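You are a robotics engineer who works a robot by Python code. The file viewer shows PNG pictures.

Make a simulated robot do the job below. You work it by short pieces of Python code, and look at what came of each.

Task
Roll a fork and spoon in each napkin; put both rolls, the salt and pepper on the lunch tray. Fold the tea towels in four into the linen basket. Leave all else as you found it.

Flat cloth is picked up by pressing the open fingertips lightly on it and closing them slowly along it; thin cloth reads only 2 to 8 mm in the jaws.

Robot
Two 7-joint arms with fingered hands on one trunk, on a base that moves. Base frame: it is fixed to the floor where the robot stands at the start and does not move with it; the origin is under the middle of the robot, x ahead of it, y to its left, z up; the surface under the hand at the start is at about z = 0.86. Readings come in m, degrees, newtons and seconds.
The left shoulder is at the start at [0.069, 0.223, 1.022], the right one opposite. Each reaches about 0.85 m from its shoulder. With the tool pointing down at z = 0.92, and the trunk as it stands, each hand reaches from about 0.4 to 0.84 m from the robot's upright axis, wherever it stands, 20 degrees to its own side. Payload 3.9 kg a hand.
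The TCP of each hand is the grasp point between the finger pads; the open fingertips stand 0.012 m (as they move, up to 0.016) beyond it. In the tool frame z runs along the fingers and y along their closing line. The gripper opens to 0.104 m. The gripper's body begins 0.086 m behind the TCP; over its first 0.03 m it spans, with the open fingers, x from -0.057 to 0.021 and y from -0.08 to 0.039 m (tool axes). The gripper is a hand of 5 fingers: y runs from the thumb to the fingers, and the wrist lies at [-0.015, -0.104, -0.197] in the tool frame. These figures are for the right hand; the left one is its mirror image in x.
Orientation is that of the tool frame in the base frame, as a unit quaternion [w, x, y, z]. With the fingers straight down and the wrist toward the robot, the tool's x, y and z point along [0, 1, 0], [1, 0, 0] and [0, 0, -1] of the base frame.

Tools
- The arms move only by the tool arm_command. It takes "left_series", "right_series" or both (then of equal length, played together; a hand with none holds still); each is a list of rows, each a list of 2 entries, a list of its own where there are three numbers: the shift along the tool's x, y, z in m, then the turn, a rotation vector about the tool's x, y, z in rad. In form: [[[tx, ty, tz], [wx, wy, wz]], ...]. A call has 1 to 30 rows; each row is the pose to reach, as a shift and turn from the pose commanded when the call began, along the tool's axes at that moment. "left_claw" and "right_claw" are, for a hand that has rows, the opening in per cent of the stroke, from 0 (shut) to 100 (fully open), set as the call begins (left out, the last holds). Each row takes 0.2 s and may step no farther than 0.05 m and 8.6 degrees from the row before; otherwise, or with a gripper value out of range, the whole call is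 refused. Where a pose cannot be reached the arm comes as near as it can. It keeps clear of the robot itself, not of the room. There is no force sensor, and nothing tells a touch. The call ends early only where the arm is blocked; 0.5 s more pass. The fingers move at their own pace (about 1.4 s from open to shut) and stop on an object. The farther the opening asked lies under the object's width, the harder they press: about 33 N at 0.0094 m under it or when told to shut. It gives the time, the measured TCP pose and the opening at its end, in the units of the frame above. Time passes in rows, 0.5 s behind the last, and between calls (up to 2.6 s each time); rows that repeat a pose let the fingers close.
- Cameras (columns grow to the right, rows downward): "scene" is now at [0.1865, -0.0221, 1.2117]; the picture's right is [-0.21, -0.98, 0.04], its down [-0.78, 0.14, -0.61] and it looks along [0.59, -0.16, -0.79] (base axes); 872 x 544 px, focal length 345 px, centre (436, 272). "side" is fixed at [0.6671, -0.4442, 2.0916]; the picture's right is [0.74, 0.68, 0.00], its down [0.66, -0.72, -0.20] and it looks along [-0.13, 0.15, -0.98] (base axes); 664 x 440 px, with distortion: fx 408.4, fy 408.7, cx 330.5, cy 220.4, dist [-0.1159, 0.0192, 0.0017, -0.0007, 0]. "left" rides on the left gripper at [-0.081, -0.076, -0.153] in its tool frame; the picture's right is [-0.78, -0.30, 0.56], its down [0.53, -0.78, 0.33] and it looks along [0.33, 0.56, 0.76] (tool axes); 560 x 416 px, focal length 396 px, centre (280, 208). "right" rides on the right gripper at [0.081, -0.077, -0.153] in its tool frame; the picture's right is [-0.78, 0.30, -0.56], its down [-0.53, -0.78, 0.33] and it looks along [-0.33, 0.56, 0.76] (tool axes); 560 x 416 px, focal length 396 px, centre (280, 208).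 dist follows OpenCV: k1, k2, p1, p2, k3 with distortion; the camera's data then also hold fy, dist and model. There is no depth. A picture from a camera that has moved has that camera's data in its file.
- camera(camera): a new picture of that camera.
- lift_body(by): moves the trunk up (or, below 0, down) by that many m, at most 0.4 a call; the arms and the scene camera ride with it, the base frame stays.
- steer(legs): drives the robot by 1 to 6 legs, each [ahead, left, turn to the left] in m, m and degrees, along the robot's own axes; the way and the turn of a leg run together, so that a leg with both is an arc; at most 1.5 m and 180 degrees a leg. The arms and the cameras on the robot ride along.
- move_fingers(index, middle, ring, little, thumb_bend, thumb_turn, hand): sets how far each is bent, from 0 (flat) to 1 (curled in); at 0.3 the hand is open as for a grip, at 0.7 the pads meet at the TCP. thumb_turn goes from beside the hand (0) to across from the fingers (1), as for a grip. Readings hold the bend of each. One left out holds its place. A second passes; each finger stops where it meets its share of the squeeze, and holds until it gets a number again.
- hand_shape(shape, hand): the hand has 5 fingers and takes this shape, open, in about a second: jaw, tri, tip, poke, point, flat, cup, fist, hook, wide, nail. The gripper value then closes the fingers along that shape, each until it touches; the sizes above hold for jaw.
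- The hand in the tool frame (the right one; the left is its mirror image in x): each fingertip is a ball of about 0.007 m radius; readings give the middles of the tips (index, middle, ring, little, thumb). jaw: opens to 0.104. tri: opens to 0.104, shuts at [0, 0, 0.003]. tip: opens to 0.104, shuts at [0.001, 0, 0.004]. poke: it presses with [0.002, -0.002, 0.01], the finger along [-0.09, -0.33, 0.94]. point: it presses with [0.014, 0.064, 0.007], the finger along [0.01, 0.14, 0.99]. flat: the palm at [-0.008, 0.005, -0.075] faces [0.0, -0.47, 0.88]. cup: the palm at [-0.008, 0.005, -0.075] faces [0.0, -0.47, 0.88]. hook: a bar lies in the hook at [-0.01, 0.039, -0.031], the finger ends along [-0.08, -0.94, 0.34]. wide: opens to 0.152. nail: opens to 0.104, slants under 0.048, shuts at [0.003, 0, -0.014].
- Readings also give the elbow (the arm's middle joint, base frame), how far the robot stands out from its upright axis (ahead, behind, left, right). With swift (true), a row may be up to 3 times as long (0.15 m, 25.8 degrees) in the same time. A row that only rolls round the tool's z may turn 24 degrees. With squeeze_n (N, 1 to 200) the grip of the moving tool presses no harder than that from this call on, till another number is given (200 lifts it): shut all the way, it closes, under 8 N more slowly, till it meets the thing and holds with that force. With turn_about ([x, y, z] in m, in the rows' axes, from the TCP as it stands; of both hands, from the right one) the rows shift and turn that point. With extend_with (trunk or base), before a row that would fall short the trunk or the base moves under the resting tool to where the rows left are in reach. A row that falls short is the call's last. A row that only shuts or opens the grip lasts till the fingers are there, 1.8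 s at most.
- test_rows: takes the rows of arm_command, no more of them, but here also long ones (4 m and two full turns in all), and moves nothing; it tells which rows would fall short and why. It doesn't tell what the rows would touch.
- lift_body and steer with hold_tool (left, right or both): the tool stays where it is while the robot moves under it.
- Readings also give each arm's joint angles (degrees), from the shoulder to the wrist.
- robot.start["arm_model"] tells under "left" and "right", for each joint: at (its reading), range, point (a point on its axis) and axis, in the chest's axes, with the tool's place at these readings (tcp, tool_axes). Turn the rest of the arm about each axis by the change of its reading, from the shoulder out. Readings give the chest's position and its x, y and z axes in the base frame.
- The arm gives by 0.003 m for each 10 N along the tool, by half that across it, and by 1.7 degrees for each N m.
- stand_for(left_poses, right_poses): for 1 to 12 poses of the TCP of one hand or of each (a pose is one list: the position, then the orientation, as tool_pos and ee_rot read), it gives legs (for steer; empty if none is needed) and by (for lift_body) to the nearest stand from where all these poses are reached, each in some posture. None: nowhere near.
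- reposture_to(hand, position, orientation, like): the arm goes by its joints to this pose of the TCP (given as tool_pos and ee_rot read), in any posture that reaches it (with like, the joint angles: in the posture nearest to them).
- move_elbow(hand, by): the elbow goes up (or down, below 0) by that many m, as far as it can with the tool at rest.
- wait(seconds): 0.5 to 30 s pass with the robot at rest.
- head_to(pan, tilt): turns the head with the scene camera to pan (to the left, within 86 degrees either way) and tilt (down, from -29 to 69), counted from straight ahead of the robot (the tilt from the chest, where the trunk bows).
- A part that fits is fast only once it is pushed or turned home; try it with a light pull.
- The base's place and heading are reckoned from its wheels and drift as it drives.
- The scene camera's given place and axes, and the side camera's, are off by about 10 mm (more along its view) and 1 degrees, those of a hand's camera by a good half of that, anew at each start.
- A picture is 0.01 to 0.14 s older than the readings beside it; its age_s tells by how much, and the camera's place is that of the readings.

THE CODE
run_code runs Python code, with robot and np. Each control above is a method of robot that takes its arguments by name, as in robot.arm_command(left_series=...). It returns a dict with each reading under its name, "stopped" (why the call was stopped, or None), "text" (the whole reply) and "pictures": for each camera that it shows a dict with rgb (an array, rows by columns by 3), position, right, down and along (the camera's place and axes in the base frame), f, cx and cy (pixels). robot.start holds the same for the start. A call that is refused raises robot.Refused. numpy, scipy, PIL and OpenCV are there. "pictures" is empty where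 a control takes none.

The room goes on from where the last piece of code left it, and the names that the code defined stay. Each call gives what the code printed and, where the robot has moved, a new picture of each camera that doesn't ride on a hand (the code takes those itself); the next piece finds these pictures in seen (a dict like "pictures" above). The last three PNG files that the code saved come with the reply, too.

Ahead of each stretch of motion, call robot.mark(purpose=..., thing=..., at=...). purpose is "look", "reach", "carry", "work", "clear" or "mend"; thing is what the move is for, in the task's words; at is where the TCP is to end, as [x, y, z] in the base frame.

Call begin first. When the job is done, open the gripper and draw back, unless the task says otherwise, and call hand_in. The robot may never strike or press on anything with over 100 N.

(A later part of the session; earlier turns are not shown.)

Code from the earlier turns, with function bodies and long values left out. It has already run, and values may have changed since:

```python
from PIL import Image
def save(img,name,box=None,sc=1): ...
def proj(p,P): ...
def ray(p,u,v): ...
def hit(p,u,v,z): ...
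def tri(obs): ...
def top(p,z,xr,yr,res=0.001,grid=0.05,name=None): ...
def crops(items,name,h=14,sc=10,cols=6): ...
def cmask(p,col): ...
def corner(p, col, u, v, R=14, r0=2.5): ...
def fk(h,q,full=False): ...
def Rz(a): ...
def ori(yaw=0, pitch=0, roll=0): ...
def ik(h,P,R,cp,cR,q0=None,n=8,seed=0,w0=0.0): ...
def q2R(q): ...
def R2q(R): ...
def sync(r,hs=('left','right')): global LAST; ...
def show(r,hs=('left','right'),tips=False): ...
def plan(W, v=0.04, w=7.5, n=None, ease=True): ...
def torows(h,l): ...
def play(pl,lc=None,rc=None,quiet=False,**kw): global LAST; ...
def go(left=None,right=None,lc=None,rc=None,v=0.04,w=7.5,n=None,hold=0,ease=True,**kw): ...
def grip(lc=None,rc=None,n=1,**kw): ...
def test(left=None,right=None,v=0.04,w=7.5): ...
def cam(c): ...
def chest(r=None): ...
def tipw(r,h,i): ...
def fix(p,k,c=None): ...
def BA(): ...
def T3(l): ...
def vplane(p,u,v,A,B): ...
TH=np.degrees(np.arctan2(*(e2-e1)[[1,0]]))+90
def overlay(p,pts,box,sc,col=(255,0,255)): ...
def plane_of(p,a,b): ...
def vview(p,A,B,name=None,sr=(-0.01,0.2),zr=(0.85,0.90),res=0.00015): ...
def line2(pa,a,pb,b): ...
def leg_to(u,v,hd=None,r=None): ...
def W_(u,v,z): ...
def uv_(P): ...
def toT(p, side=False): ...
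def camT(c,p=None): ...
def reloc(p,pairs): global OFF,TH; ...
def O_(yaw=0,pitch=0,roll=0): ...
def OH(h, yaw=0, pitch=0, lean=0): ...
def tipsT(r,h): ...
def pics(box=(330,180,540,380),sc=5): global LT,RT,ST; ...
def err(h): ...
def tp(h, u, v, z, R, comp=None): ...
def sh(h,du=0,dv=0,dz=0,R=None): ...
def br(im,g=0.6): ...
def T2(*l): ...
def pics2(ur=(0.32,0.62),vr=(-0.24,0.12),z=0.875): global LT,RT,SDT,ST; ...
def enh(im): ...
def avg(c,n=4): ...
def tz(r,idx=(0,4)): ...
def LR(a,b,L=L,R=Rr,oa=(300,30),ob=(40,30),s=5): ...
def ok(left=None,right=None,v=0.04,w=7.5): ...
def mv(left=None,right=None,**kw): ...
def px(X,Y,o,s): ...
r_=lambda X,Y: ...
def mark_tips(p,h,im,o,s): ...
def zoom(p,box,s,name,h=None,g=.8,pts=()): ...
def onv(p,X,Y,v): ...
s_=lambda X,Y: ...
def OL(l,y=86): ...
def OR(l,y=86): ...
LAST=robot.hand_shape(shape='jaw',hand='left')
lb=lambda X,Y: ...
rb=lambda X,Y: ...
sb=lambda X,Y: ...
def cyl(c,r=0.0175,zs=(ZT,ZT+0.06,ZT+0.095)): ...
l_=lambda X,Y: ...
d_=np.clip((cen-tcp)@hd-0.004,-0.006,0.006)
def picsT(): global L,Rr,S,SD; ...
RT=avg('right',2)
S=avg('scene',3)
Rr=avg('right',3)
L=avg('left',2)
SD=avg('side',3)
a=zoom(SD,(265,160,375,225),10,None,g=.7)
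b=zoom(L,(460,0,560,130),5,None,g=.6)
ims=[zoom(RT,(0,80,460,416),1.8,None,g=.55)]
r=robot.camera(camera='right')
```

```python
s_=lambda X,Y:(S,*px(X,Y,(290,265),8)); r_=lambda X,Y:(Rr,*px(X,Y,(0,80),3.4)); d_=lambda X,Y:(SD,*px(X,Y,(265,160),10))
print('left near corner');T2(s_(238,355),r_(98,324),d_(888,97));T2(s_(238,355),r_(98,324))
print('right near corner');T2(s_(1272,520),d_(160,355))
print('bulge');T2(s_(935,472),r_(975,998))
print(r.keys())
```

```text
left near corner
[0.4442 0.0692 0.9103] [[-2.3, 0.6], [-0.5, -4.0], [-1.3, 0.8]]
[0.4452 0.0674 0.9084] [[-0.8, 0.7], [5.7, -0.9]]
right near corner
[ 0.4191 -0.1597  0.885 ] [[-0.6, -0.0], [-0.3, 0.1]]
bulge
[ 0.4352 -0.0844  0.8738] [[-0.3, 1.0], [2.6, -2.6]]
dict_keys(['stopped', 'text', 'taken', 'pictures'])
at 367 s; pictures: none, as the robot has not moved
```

```python
r=mv(None,[sh('right',0,-0.004,0.022,OH('right',0,1.2,13))],v=0.006,w=2.5)
print(np.array([uv_(tipw(LAST,'right',i)) for i in range(5)]).round(4),LAST['right_fingertips'])
S=avg('scene',2);Rr=avg('right',2);L=avg('left',2);SD=avg('side',2)
zoom(S,(280,250,480,360),8,'c.png',g=.6);
zoom(Rr,(0,40,560,416),2.6,'b.png',g=.55)
a=zoom(SD,(265,160,375,225),10,None,g=.7);b=zoom(L,(460,0,560,130),5,None,g=.6)
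Image.fromarray(np.hstack([a,b])).save('a.png')
```

```text
t 368.4 stopped None
  right pos [0.4001, -0.2271, 0.9301] err mm [ 1.1 -0.2 -1.1] rot err 0.3 w 0.0001 bend [0.68, 0.7, 0.71, 0.72, 0.7, 1.0] q [83.2, -2.8, -105.0, 94.2, 45.9, -94.7, 97.7] elb [0.219, -0.4351, 1.2032]
[[ 0.4644 -0.0478  0.9234]
 [ 0.4639 -0.0617  0.9277]
 [ 0.4613 -0.0815  0.9355]
 [ 0.462  -0.0921  0.9518]
 [ 0.451  -0.0551  0.9259]] [[0.0073, 0.0042, 0.0052], [-0.0072, 0.0037, 0.0042], [-0.0283, 0.0012, 0.0011], [-0.0423, 0.0022, -0.0123], [-0.0004, -0.0092, 0.0042]]
at 369 s; pictures: scene, side, c.png, b.png, a.png
```

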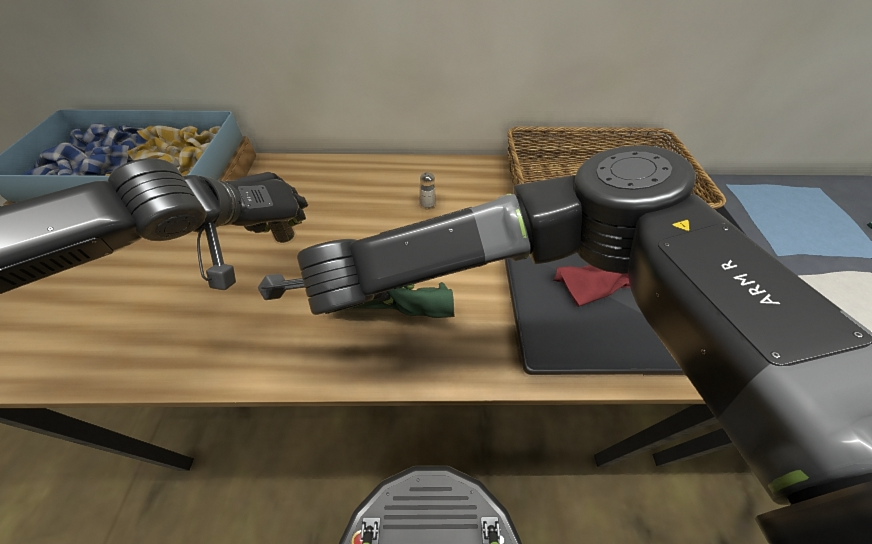

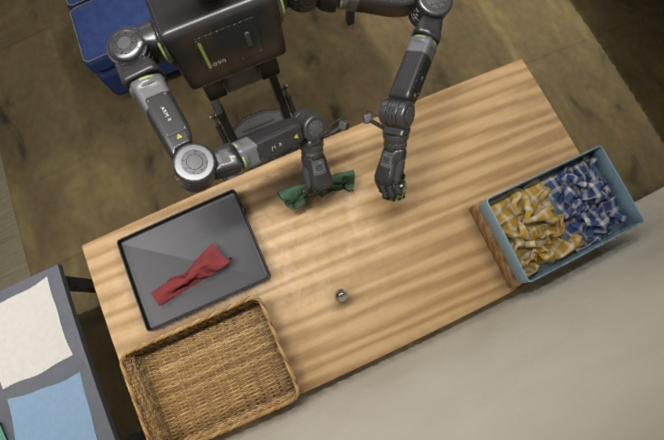

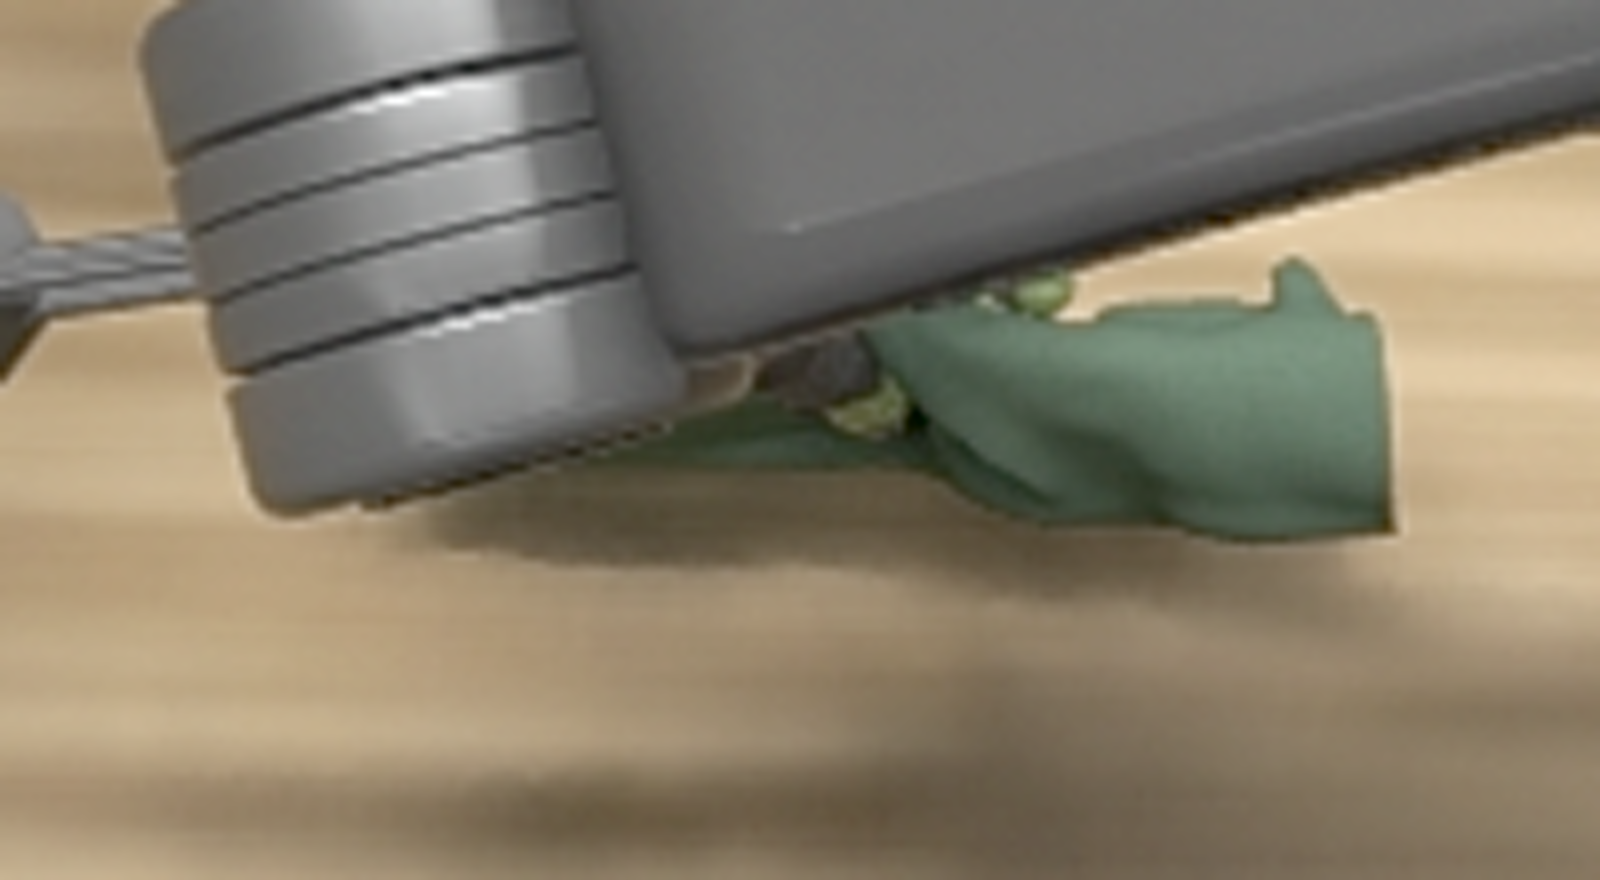

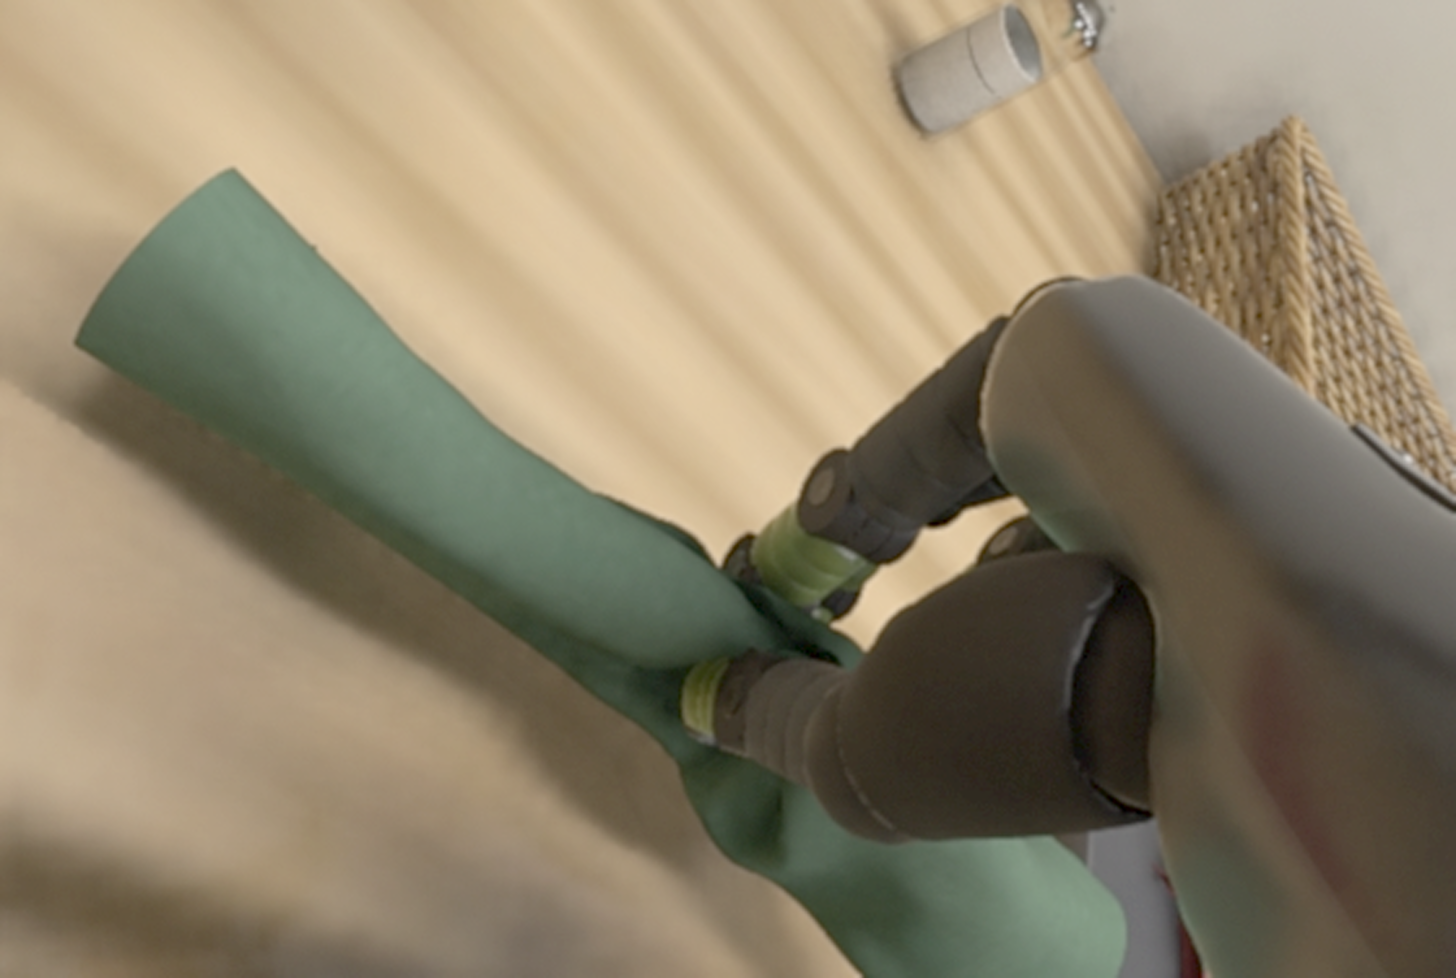

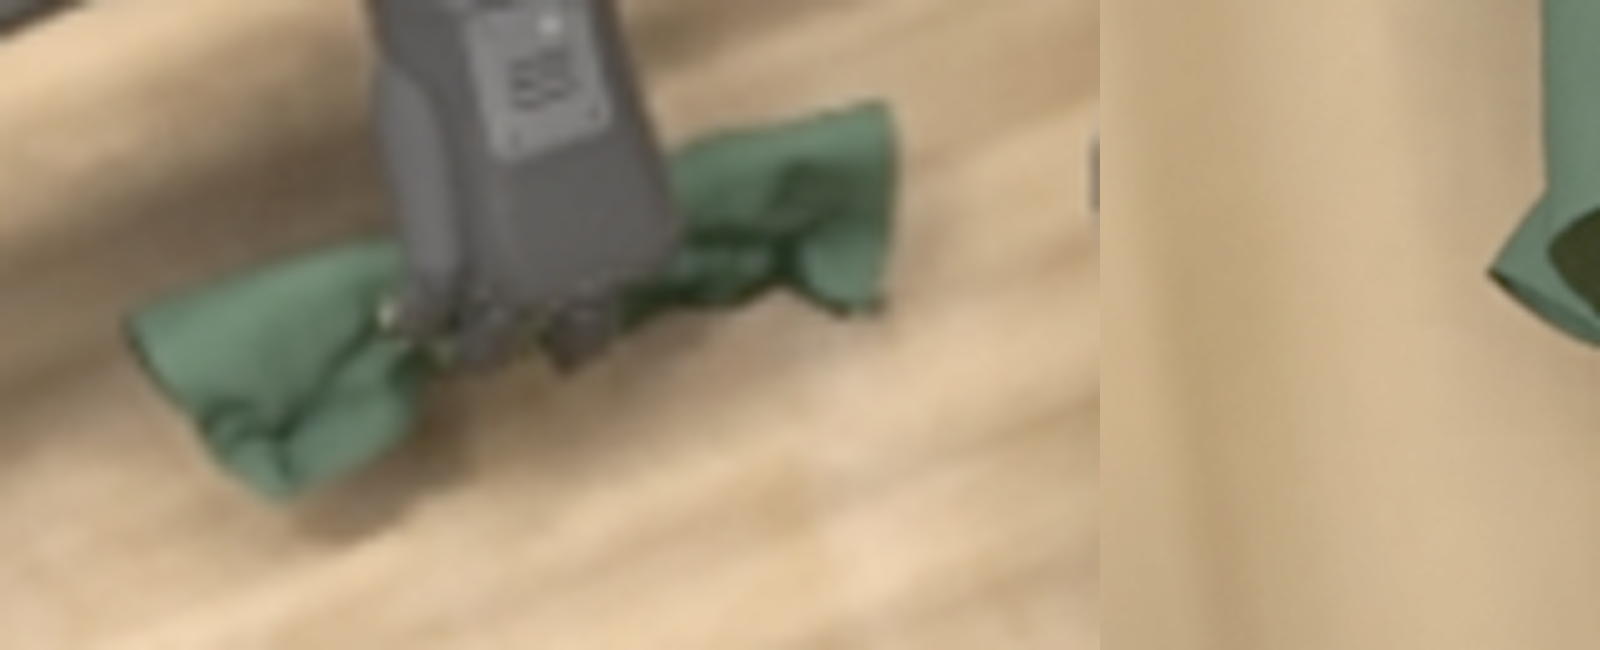

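```python
Rw=[(W_(0.452,-0.10,0.950),OH('right',0,0,13)),(W_(0.42,-0.30,0.962),OH('right',0,-5,13)),(W_(0.392,-0.47,0.955),OH('right',0,-12,13)),(W_(0.385,-0.505,0.942),OH('right',0,-16,13))]
r=mv(None,Rw,v=[0.012,0.02,0.02,0.012],w=4)
print(np.array([uv_(tipw(LAST,'right',i)) for i in range(5)]).round(4))
picsT()
```

```text
t 375.0 stopped None
  right pos [0.1545, -0.6123, 0.9449] err mm [ 1.6 -0.3  2.9] rot err 0.2 w 0.0001 bend [0.68, 0.7, 0.71, 0.72, 0.7, 1.0] q [88.6, 80.7, -106.5, 125.9, 54.6, -70.0, 48.0] elb [-0.1517, -0.662, 1.2408]
[[ 0.3888 -0.4987  0.9373]
 [ 0.3895 -0.5126  0.9415]
 [ 0.3893 -0.5324  0.9497]
 [ 0.3948 -0.543   0.965 ]
 [ 0.3778 -0.5054  0.9434]]
at 375 s; pictures: scene, side, c.png, b.png, a.png
```

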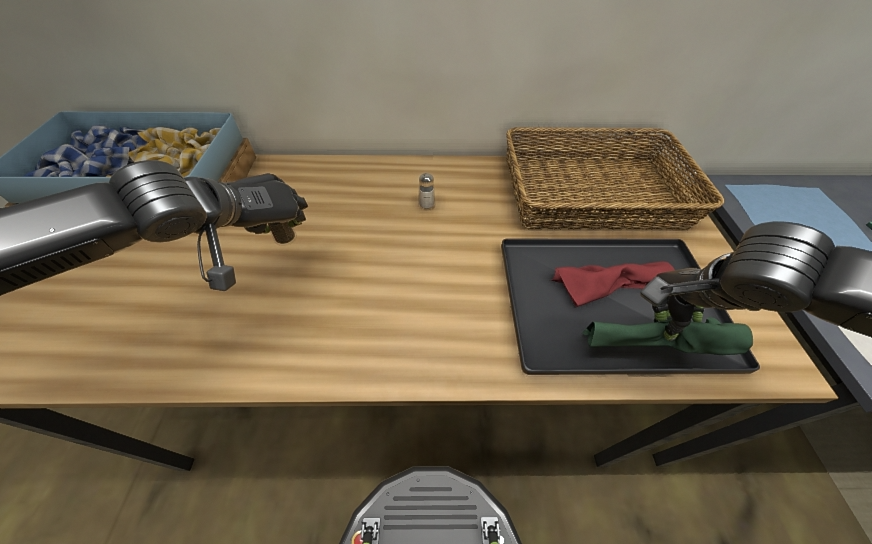

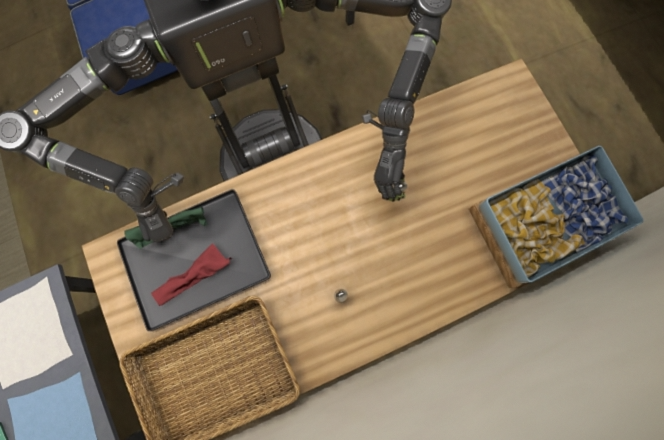

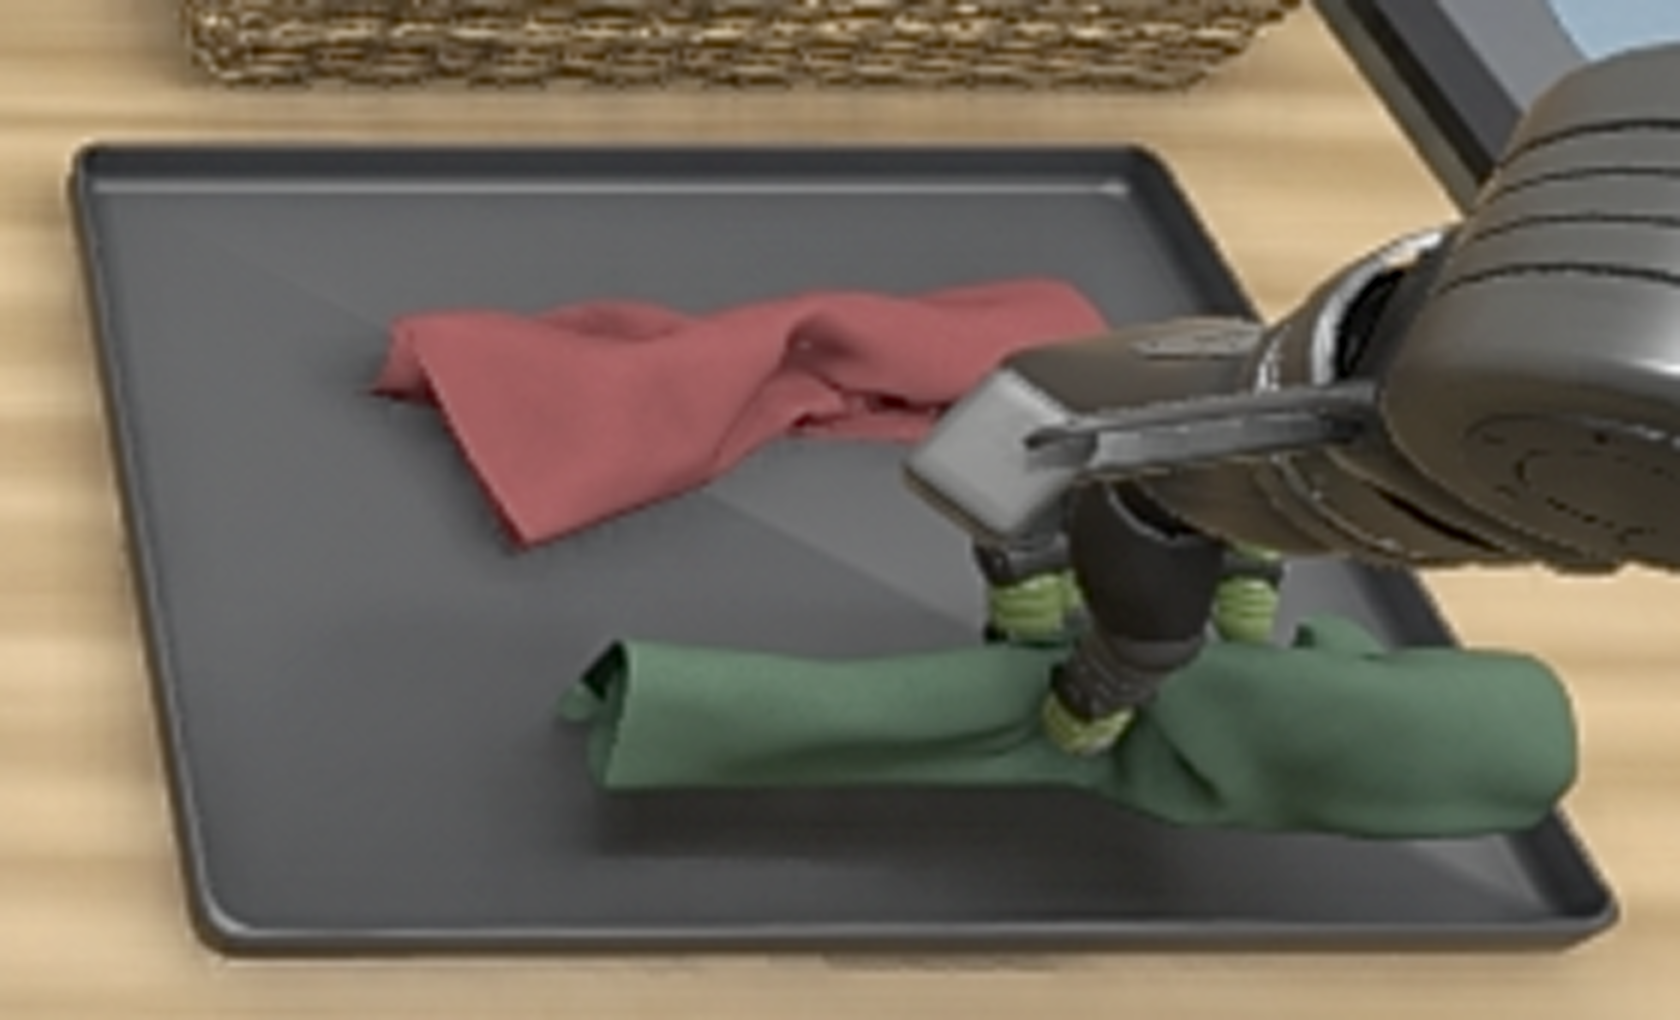

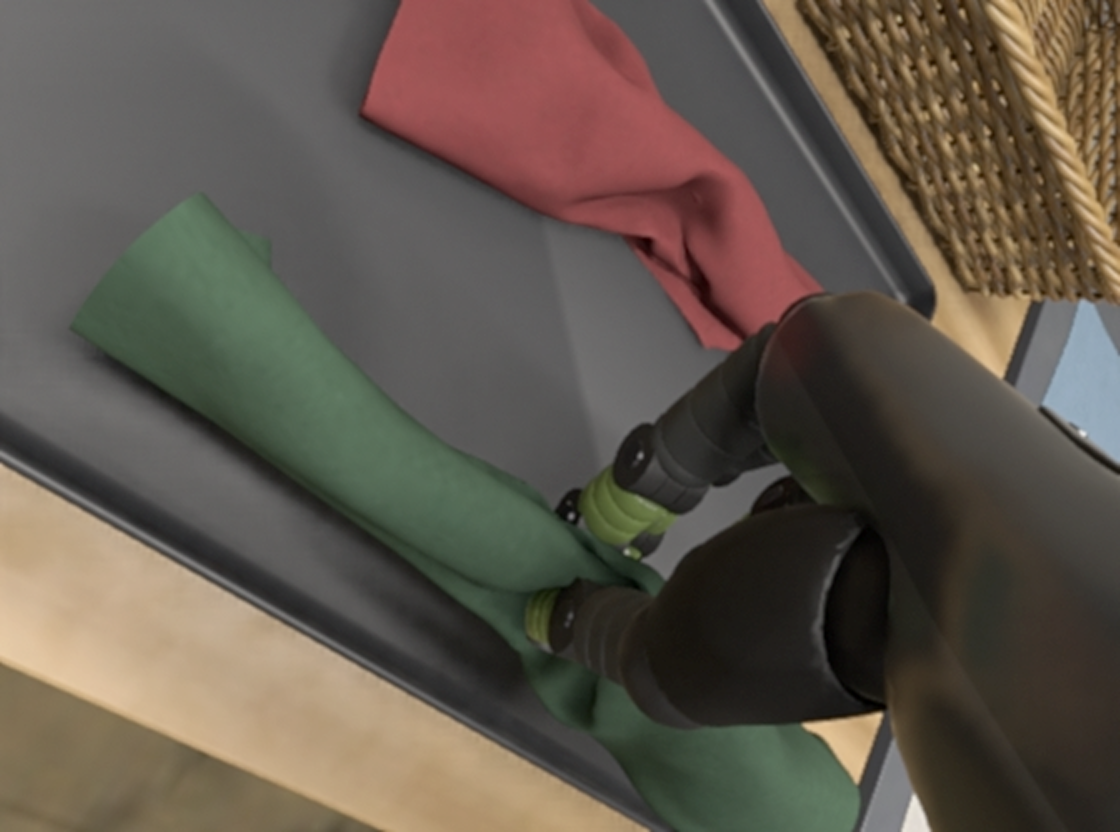

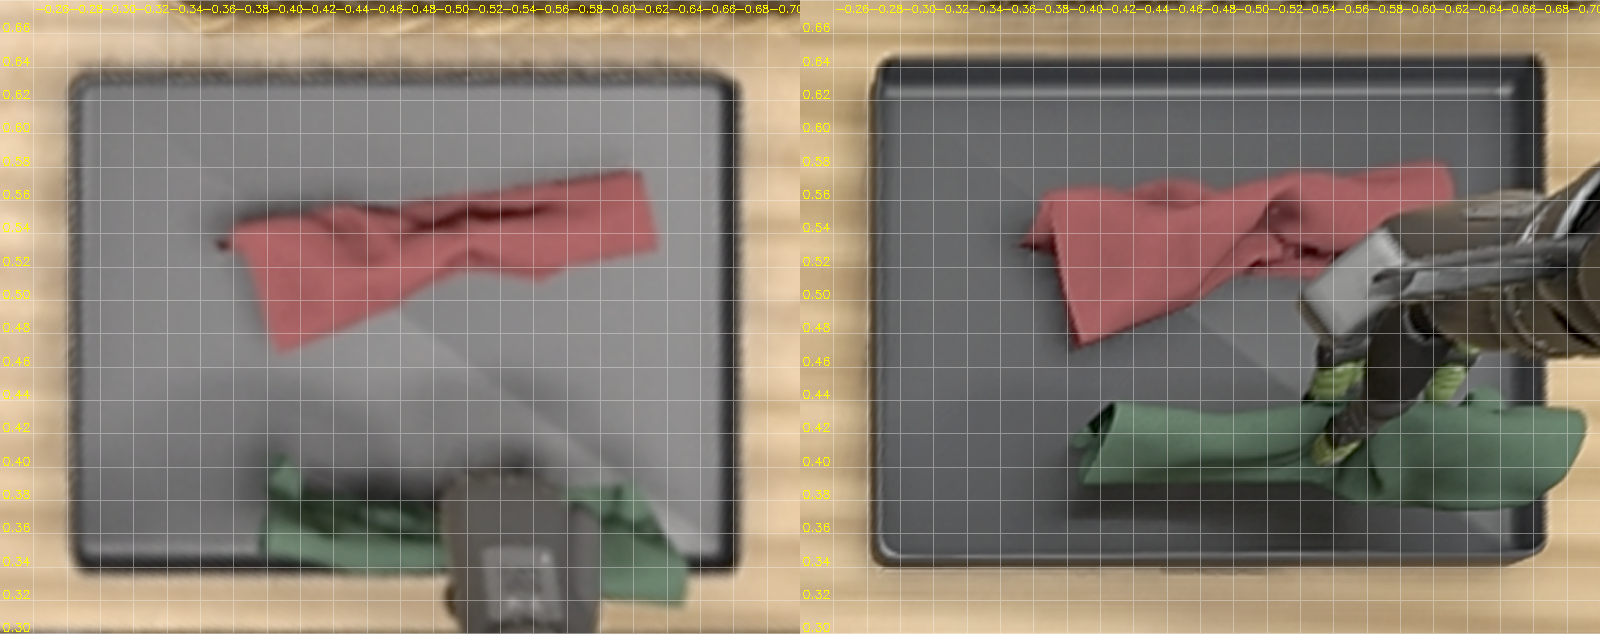

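```python
Rw=[(W_(0.391,-0.505,0.924),OH('right',-2,-22,12)),(W_(0.410,-0.505,0.908),OH('right',-2,-26,11)),(W_(0.428,-0.505,0.897),OH('right',-2,-26,8)),(W_(0.436,-0.505,0.887),OH('right',-1,-20,5))]
r=mv(None,Rw,v=[0.011,0.011,0.010,0.007],w=4)
print(np.array([uv_(tipw(LAST,'right',i)) for i in range(5)]).round(4))
picsT()
```

```text
t 377.5 stopped None
  right pos [0.202, -0.6307, 0.8881] err mm [2.3 1.5 1.1] rot err 0.3 w 0.0001 bend [0.68, 0.7, 0.71, 0.72, 0.7, 1.0] q [85.7, 71.5, -109.8, 108.0, 63.6, -58.1, 45.2] elb [-0.1006, -0.6696, 1.2297]
[[ 0.4396 -0.496   0.8812]
 [ 0.4397 -0.5104  0.8835]
 [ 0.4387 -0.5311  0.8891]
 [ 0.4443 -0.5439  0.9026]
 [ 0.4286 -0.5029  0.8871]]
at 379 s; pictures: scene, side, c.png, b.png, a.png
```

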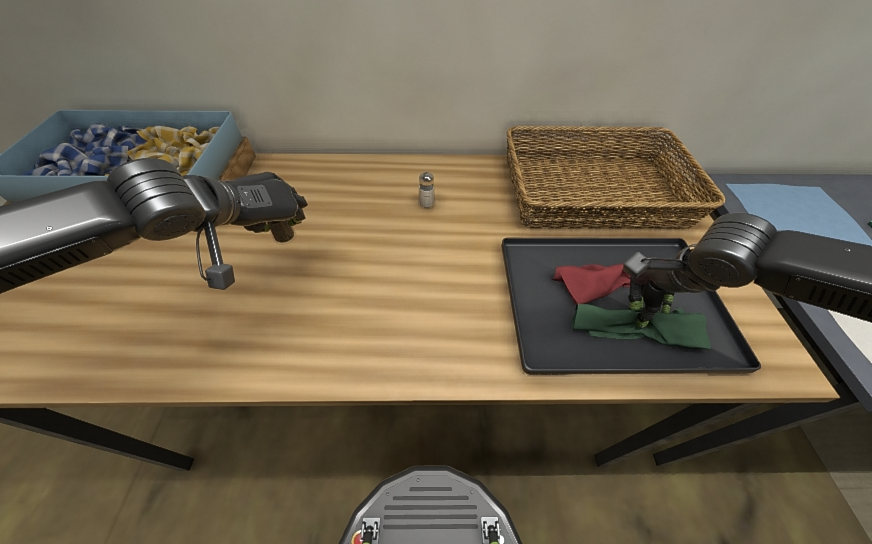

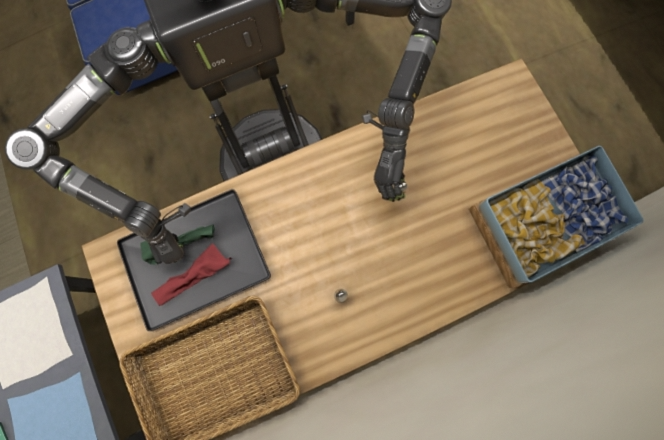

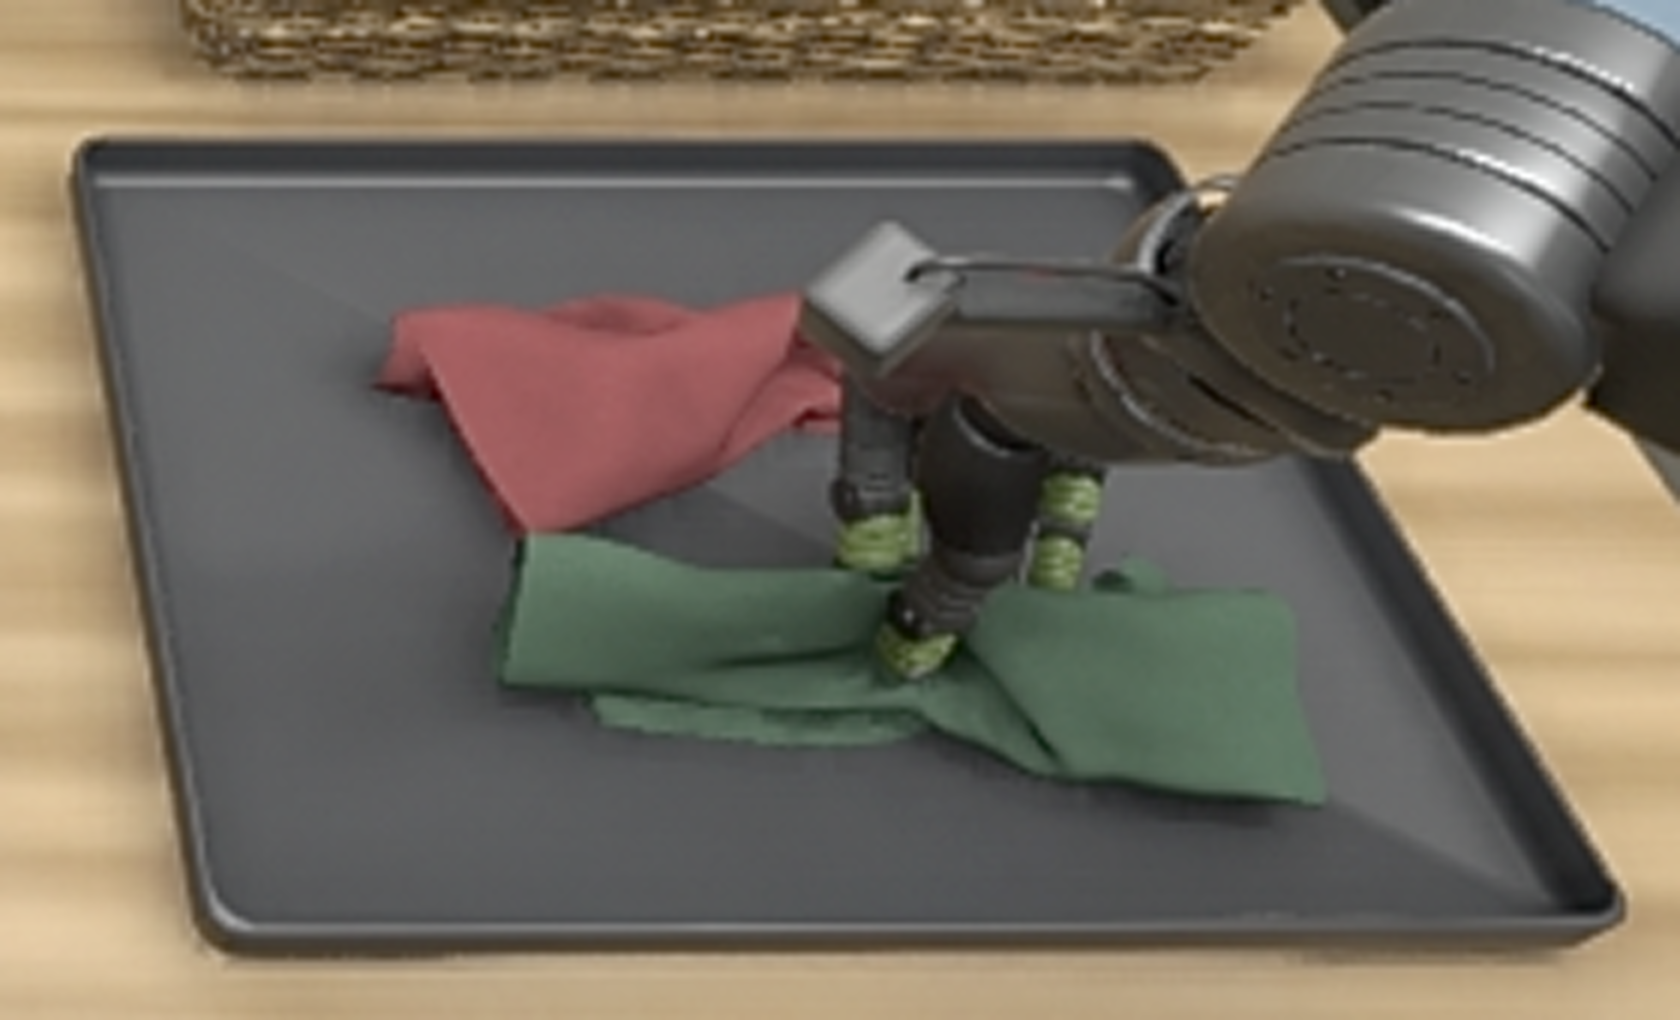

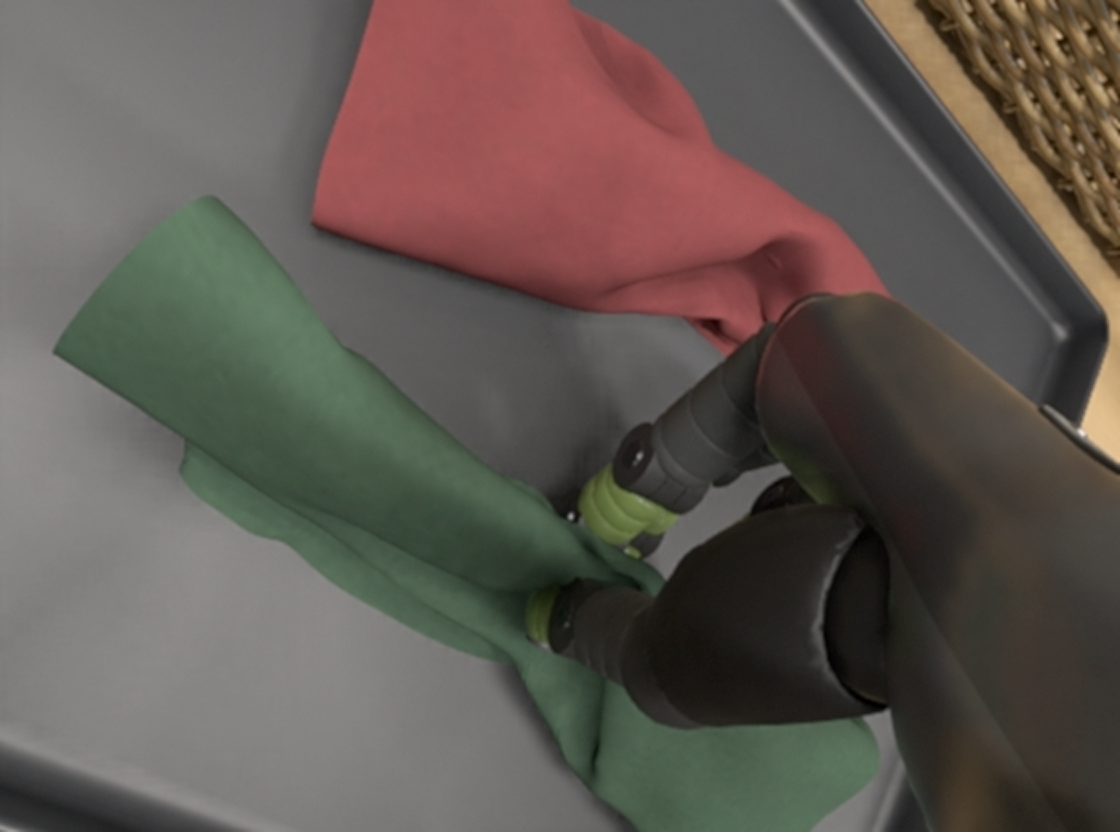

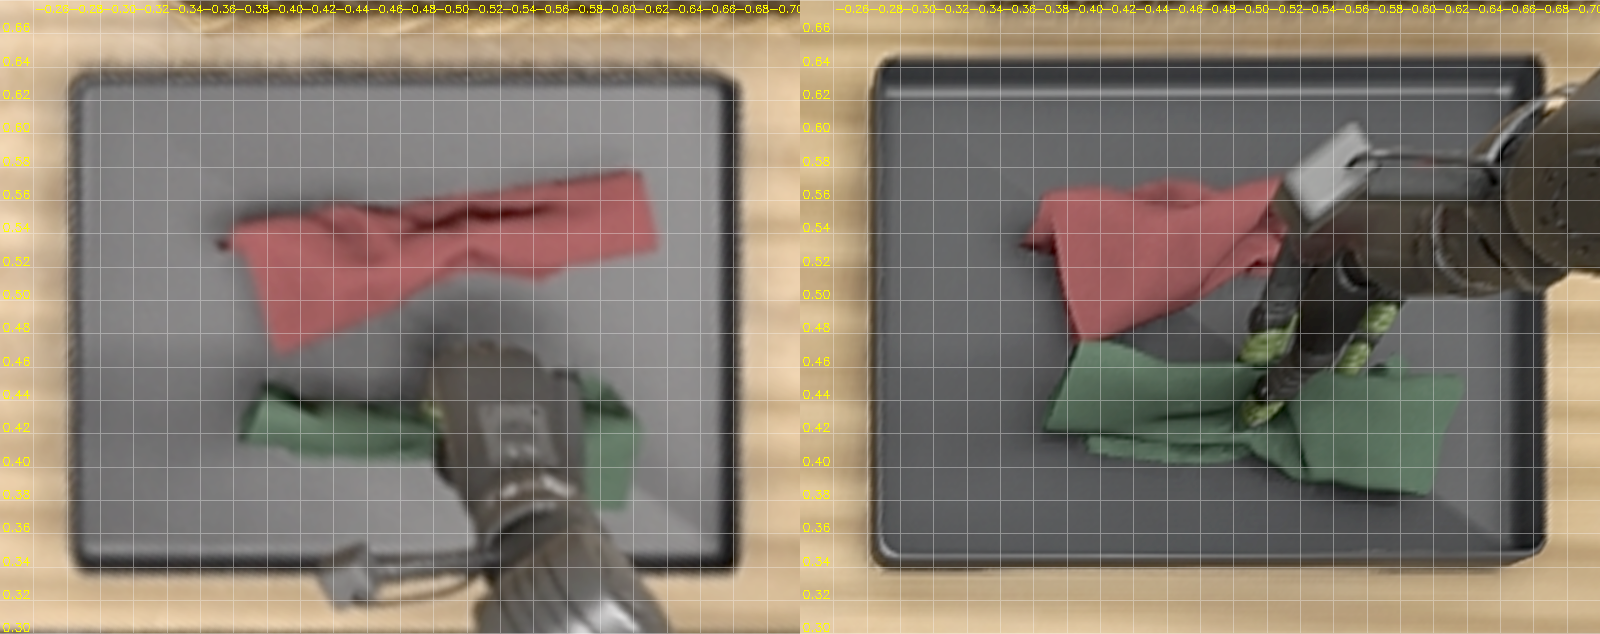

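```python
robot.mark(purpose='clear',thing='green napkin roll',at=W_(0.47,-0.47,0.96).tolist())
r=grip(None,40,n=1,quiet=True)
r=mv(None,[sh('right',0.003,0,0.028),(W_(0.47,-0.47,0.965),OH('right',8,-10,8))],v=[0.012,0.025])
picsT()
for yaw,pt,ln in[(60,0,35),(45,0,35),(30,20,25),(20,30,15),(0,35,0),(75,0,40),(90,0,40)]:
    Rk_=OH('right',yaw,pt,ln);zt=Rz(-TH)@Rk_[:,2]
    cp,cR=chest()
    o=[ik('right',W_(*P),Rk_,cp,cR,q0=LAST['right_joint angles'],n=1) for P in[(0.773,-0.118,0.903),(0.58,-0.325,0.908)]]
    print(yaw,pt,ln,zt.round(2),(Rz(-TH)@Rk_[:,1]).round(2),[(round(a[0],2),round(a[1]),a[2].round().tolist()) for a in o])
```

```text
t 382.0 stopped None
  right pos [0.2467, -0.6125, 0.9653] err mm [1.9 0.9 0.3] rot err 0.2 w 0.0409 bend [0.54, 0.54, 0.54, 0.54, 0.54, 1.0] q [91.2, 71.4, -103.9, 115.5, 60.3, -61.9, 41.8] elb [-0.0999, -0.6705, 1.2439]
60 0 35 [ 0.5  -0.29 -0.82] [0.5  0.87 0.  ] [(np.float64(0.4), 5, [73.0, -14.0, -82.0, 7.0, 76.0, -25.0, -50.0]), (np.float64(0.0), 40, [68.0, 51.0, -91.0, 104.0, 31.0, -39.0, 7.0])]
45 0 35 [ 0.41 -0.41 -0.82] [0.71 0.71 0.  ] [(np.float64(1.01), 5, [74.0, -18.0, -96.0, 7.0, 60.0, -28.0, -11.0]), (np.float64(0.0), 39, [71.0, 46.0, -95.0, 105.0, 22.0, -53.0, 28.0])]
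30 20 25 [ 0.48 -0.21 -0.85] [0.81 0.47 0.34] [(np.float64(0.0), 16, [67.0, -7.0, -80.0, 29.0, 11.0, -30.0, 41.0]), (np.float64(0.0), 36, [66.0, 50.0, -97.0, 108.0, -2.0, -52.0, 65.0])]
20 30 15 [ 0.54 -0.08 -0.84] [0.81 0.3  0.5 ] [(np.float64(0.0), 20, [63.0, -3.0, -75.0, 35.0, -9.0, -31.0, 66.0]), (np.float64(0.0), 36, [60.0, 51.0, -94.0, 108.0, -15.0, -51.0, 84.0])]
0 35 0 [ 0.57 -0.   -0.82] [0.82 0.   0.57] [(np.float64(0.0), 17, [61.0, -6.0, -73.0, 34.0, -21.0, -38.0, 90.0]), (np.float64(0.0), 36, [58.0, 49.0, -94.0, 108.0, -20.0, -61.0, 103.0])]
75 0 40 [ 0.62 -0.17 -0.77] [0.26 0.97 0.  ] [(np.float64(0.0), 10, [71.0, -10.0, -71.0, 12.0, 88.0, -26.0, -83.0]), (np.float64(0.0), 42, [66.0, 54.0, -91.0, 102.0, 41.0, -26.0, -16.0])]
90 0 40 [ 0.64 -0.   -0.77] [0. 1. 0.] [(np.float64(1.08), 5, [73.0, -8.0, -89.0, 7.0, 132.0, -34.0, -118.0]), (np.float64(0.0), 48, [62.0, 55.0, -83.0, 96.0, 87.0, -24.0, -72.0])]
at 382 s; pictures: scene, side, c.png, b.png, a.png
```

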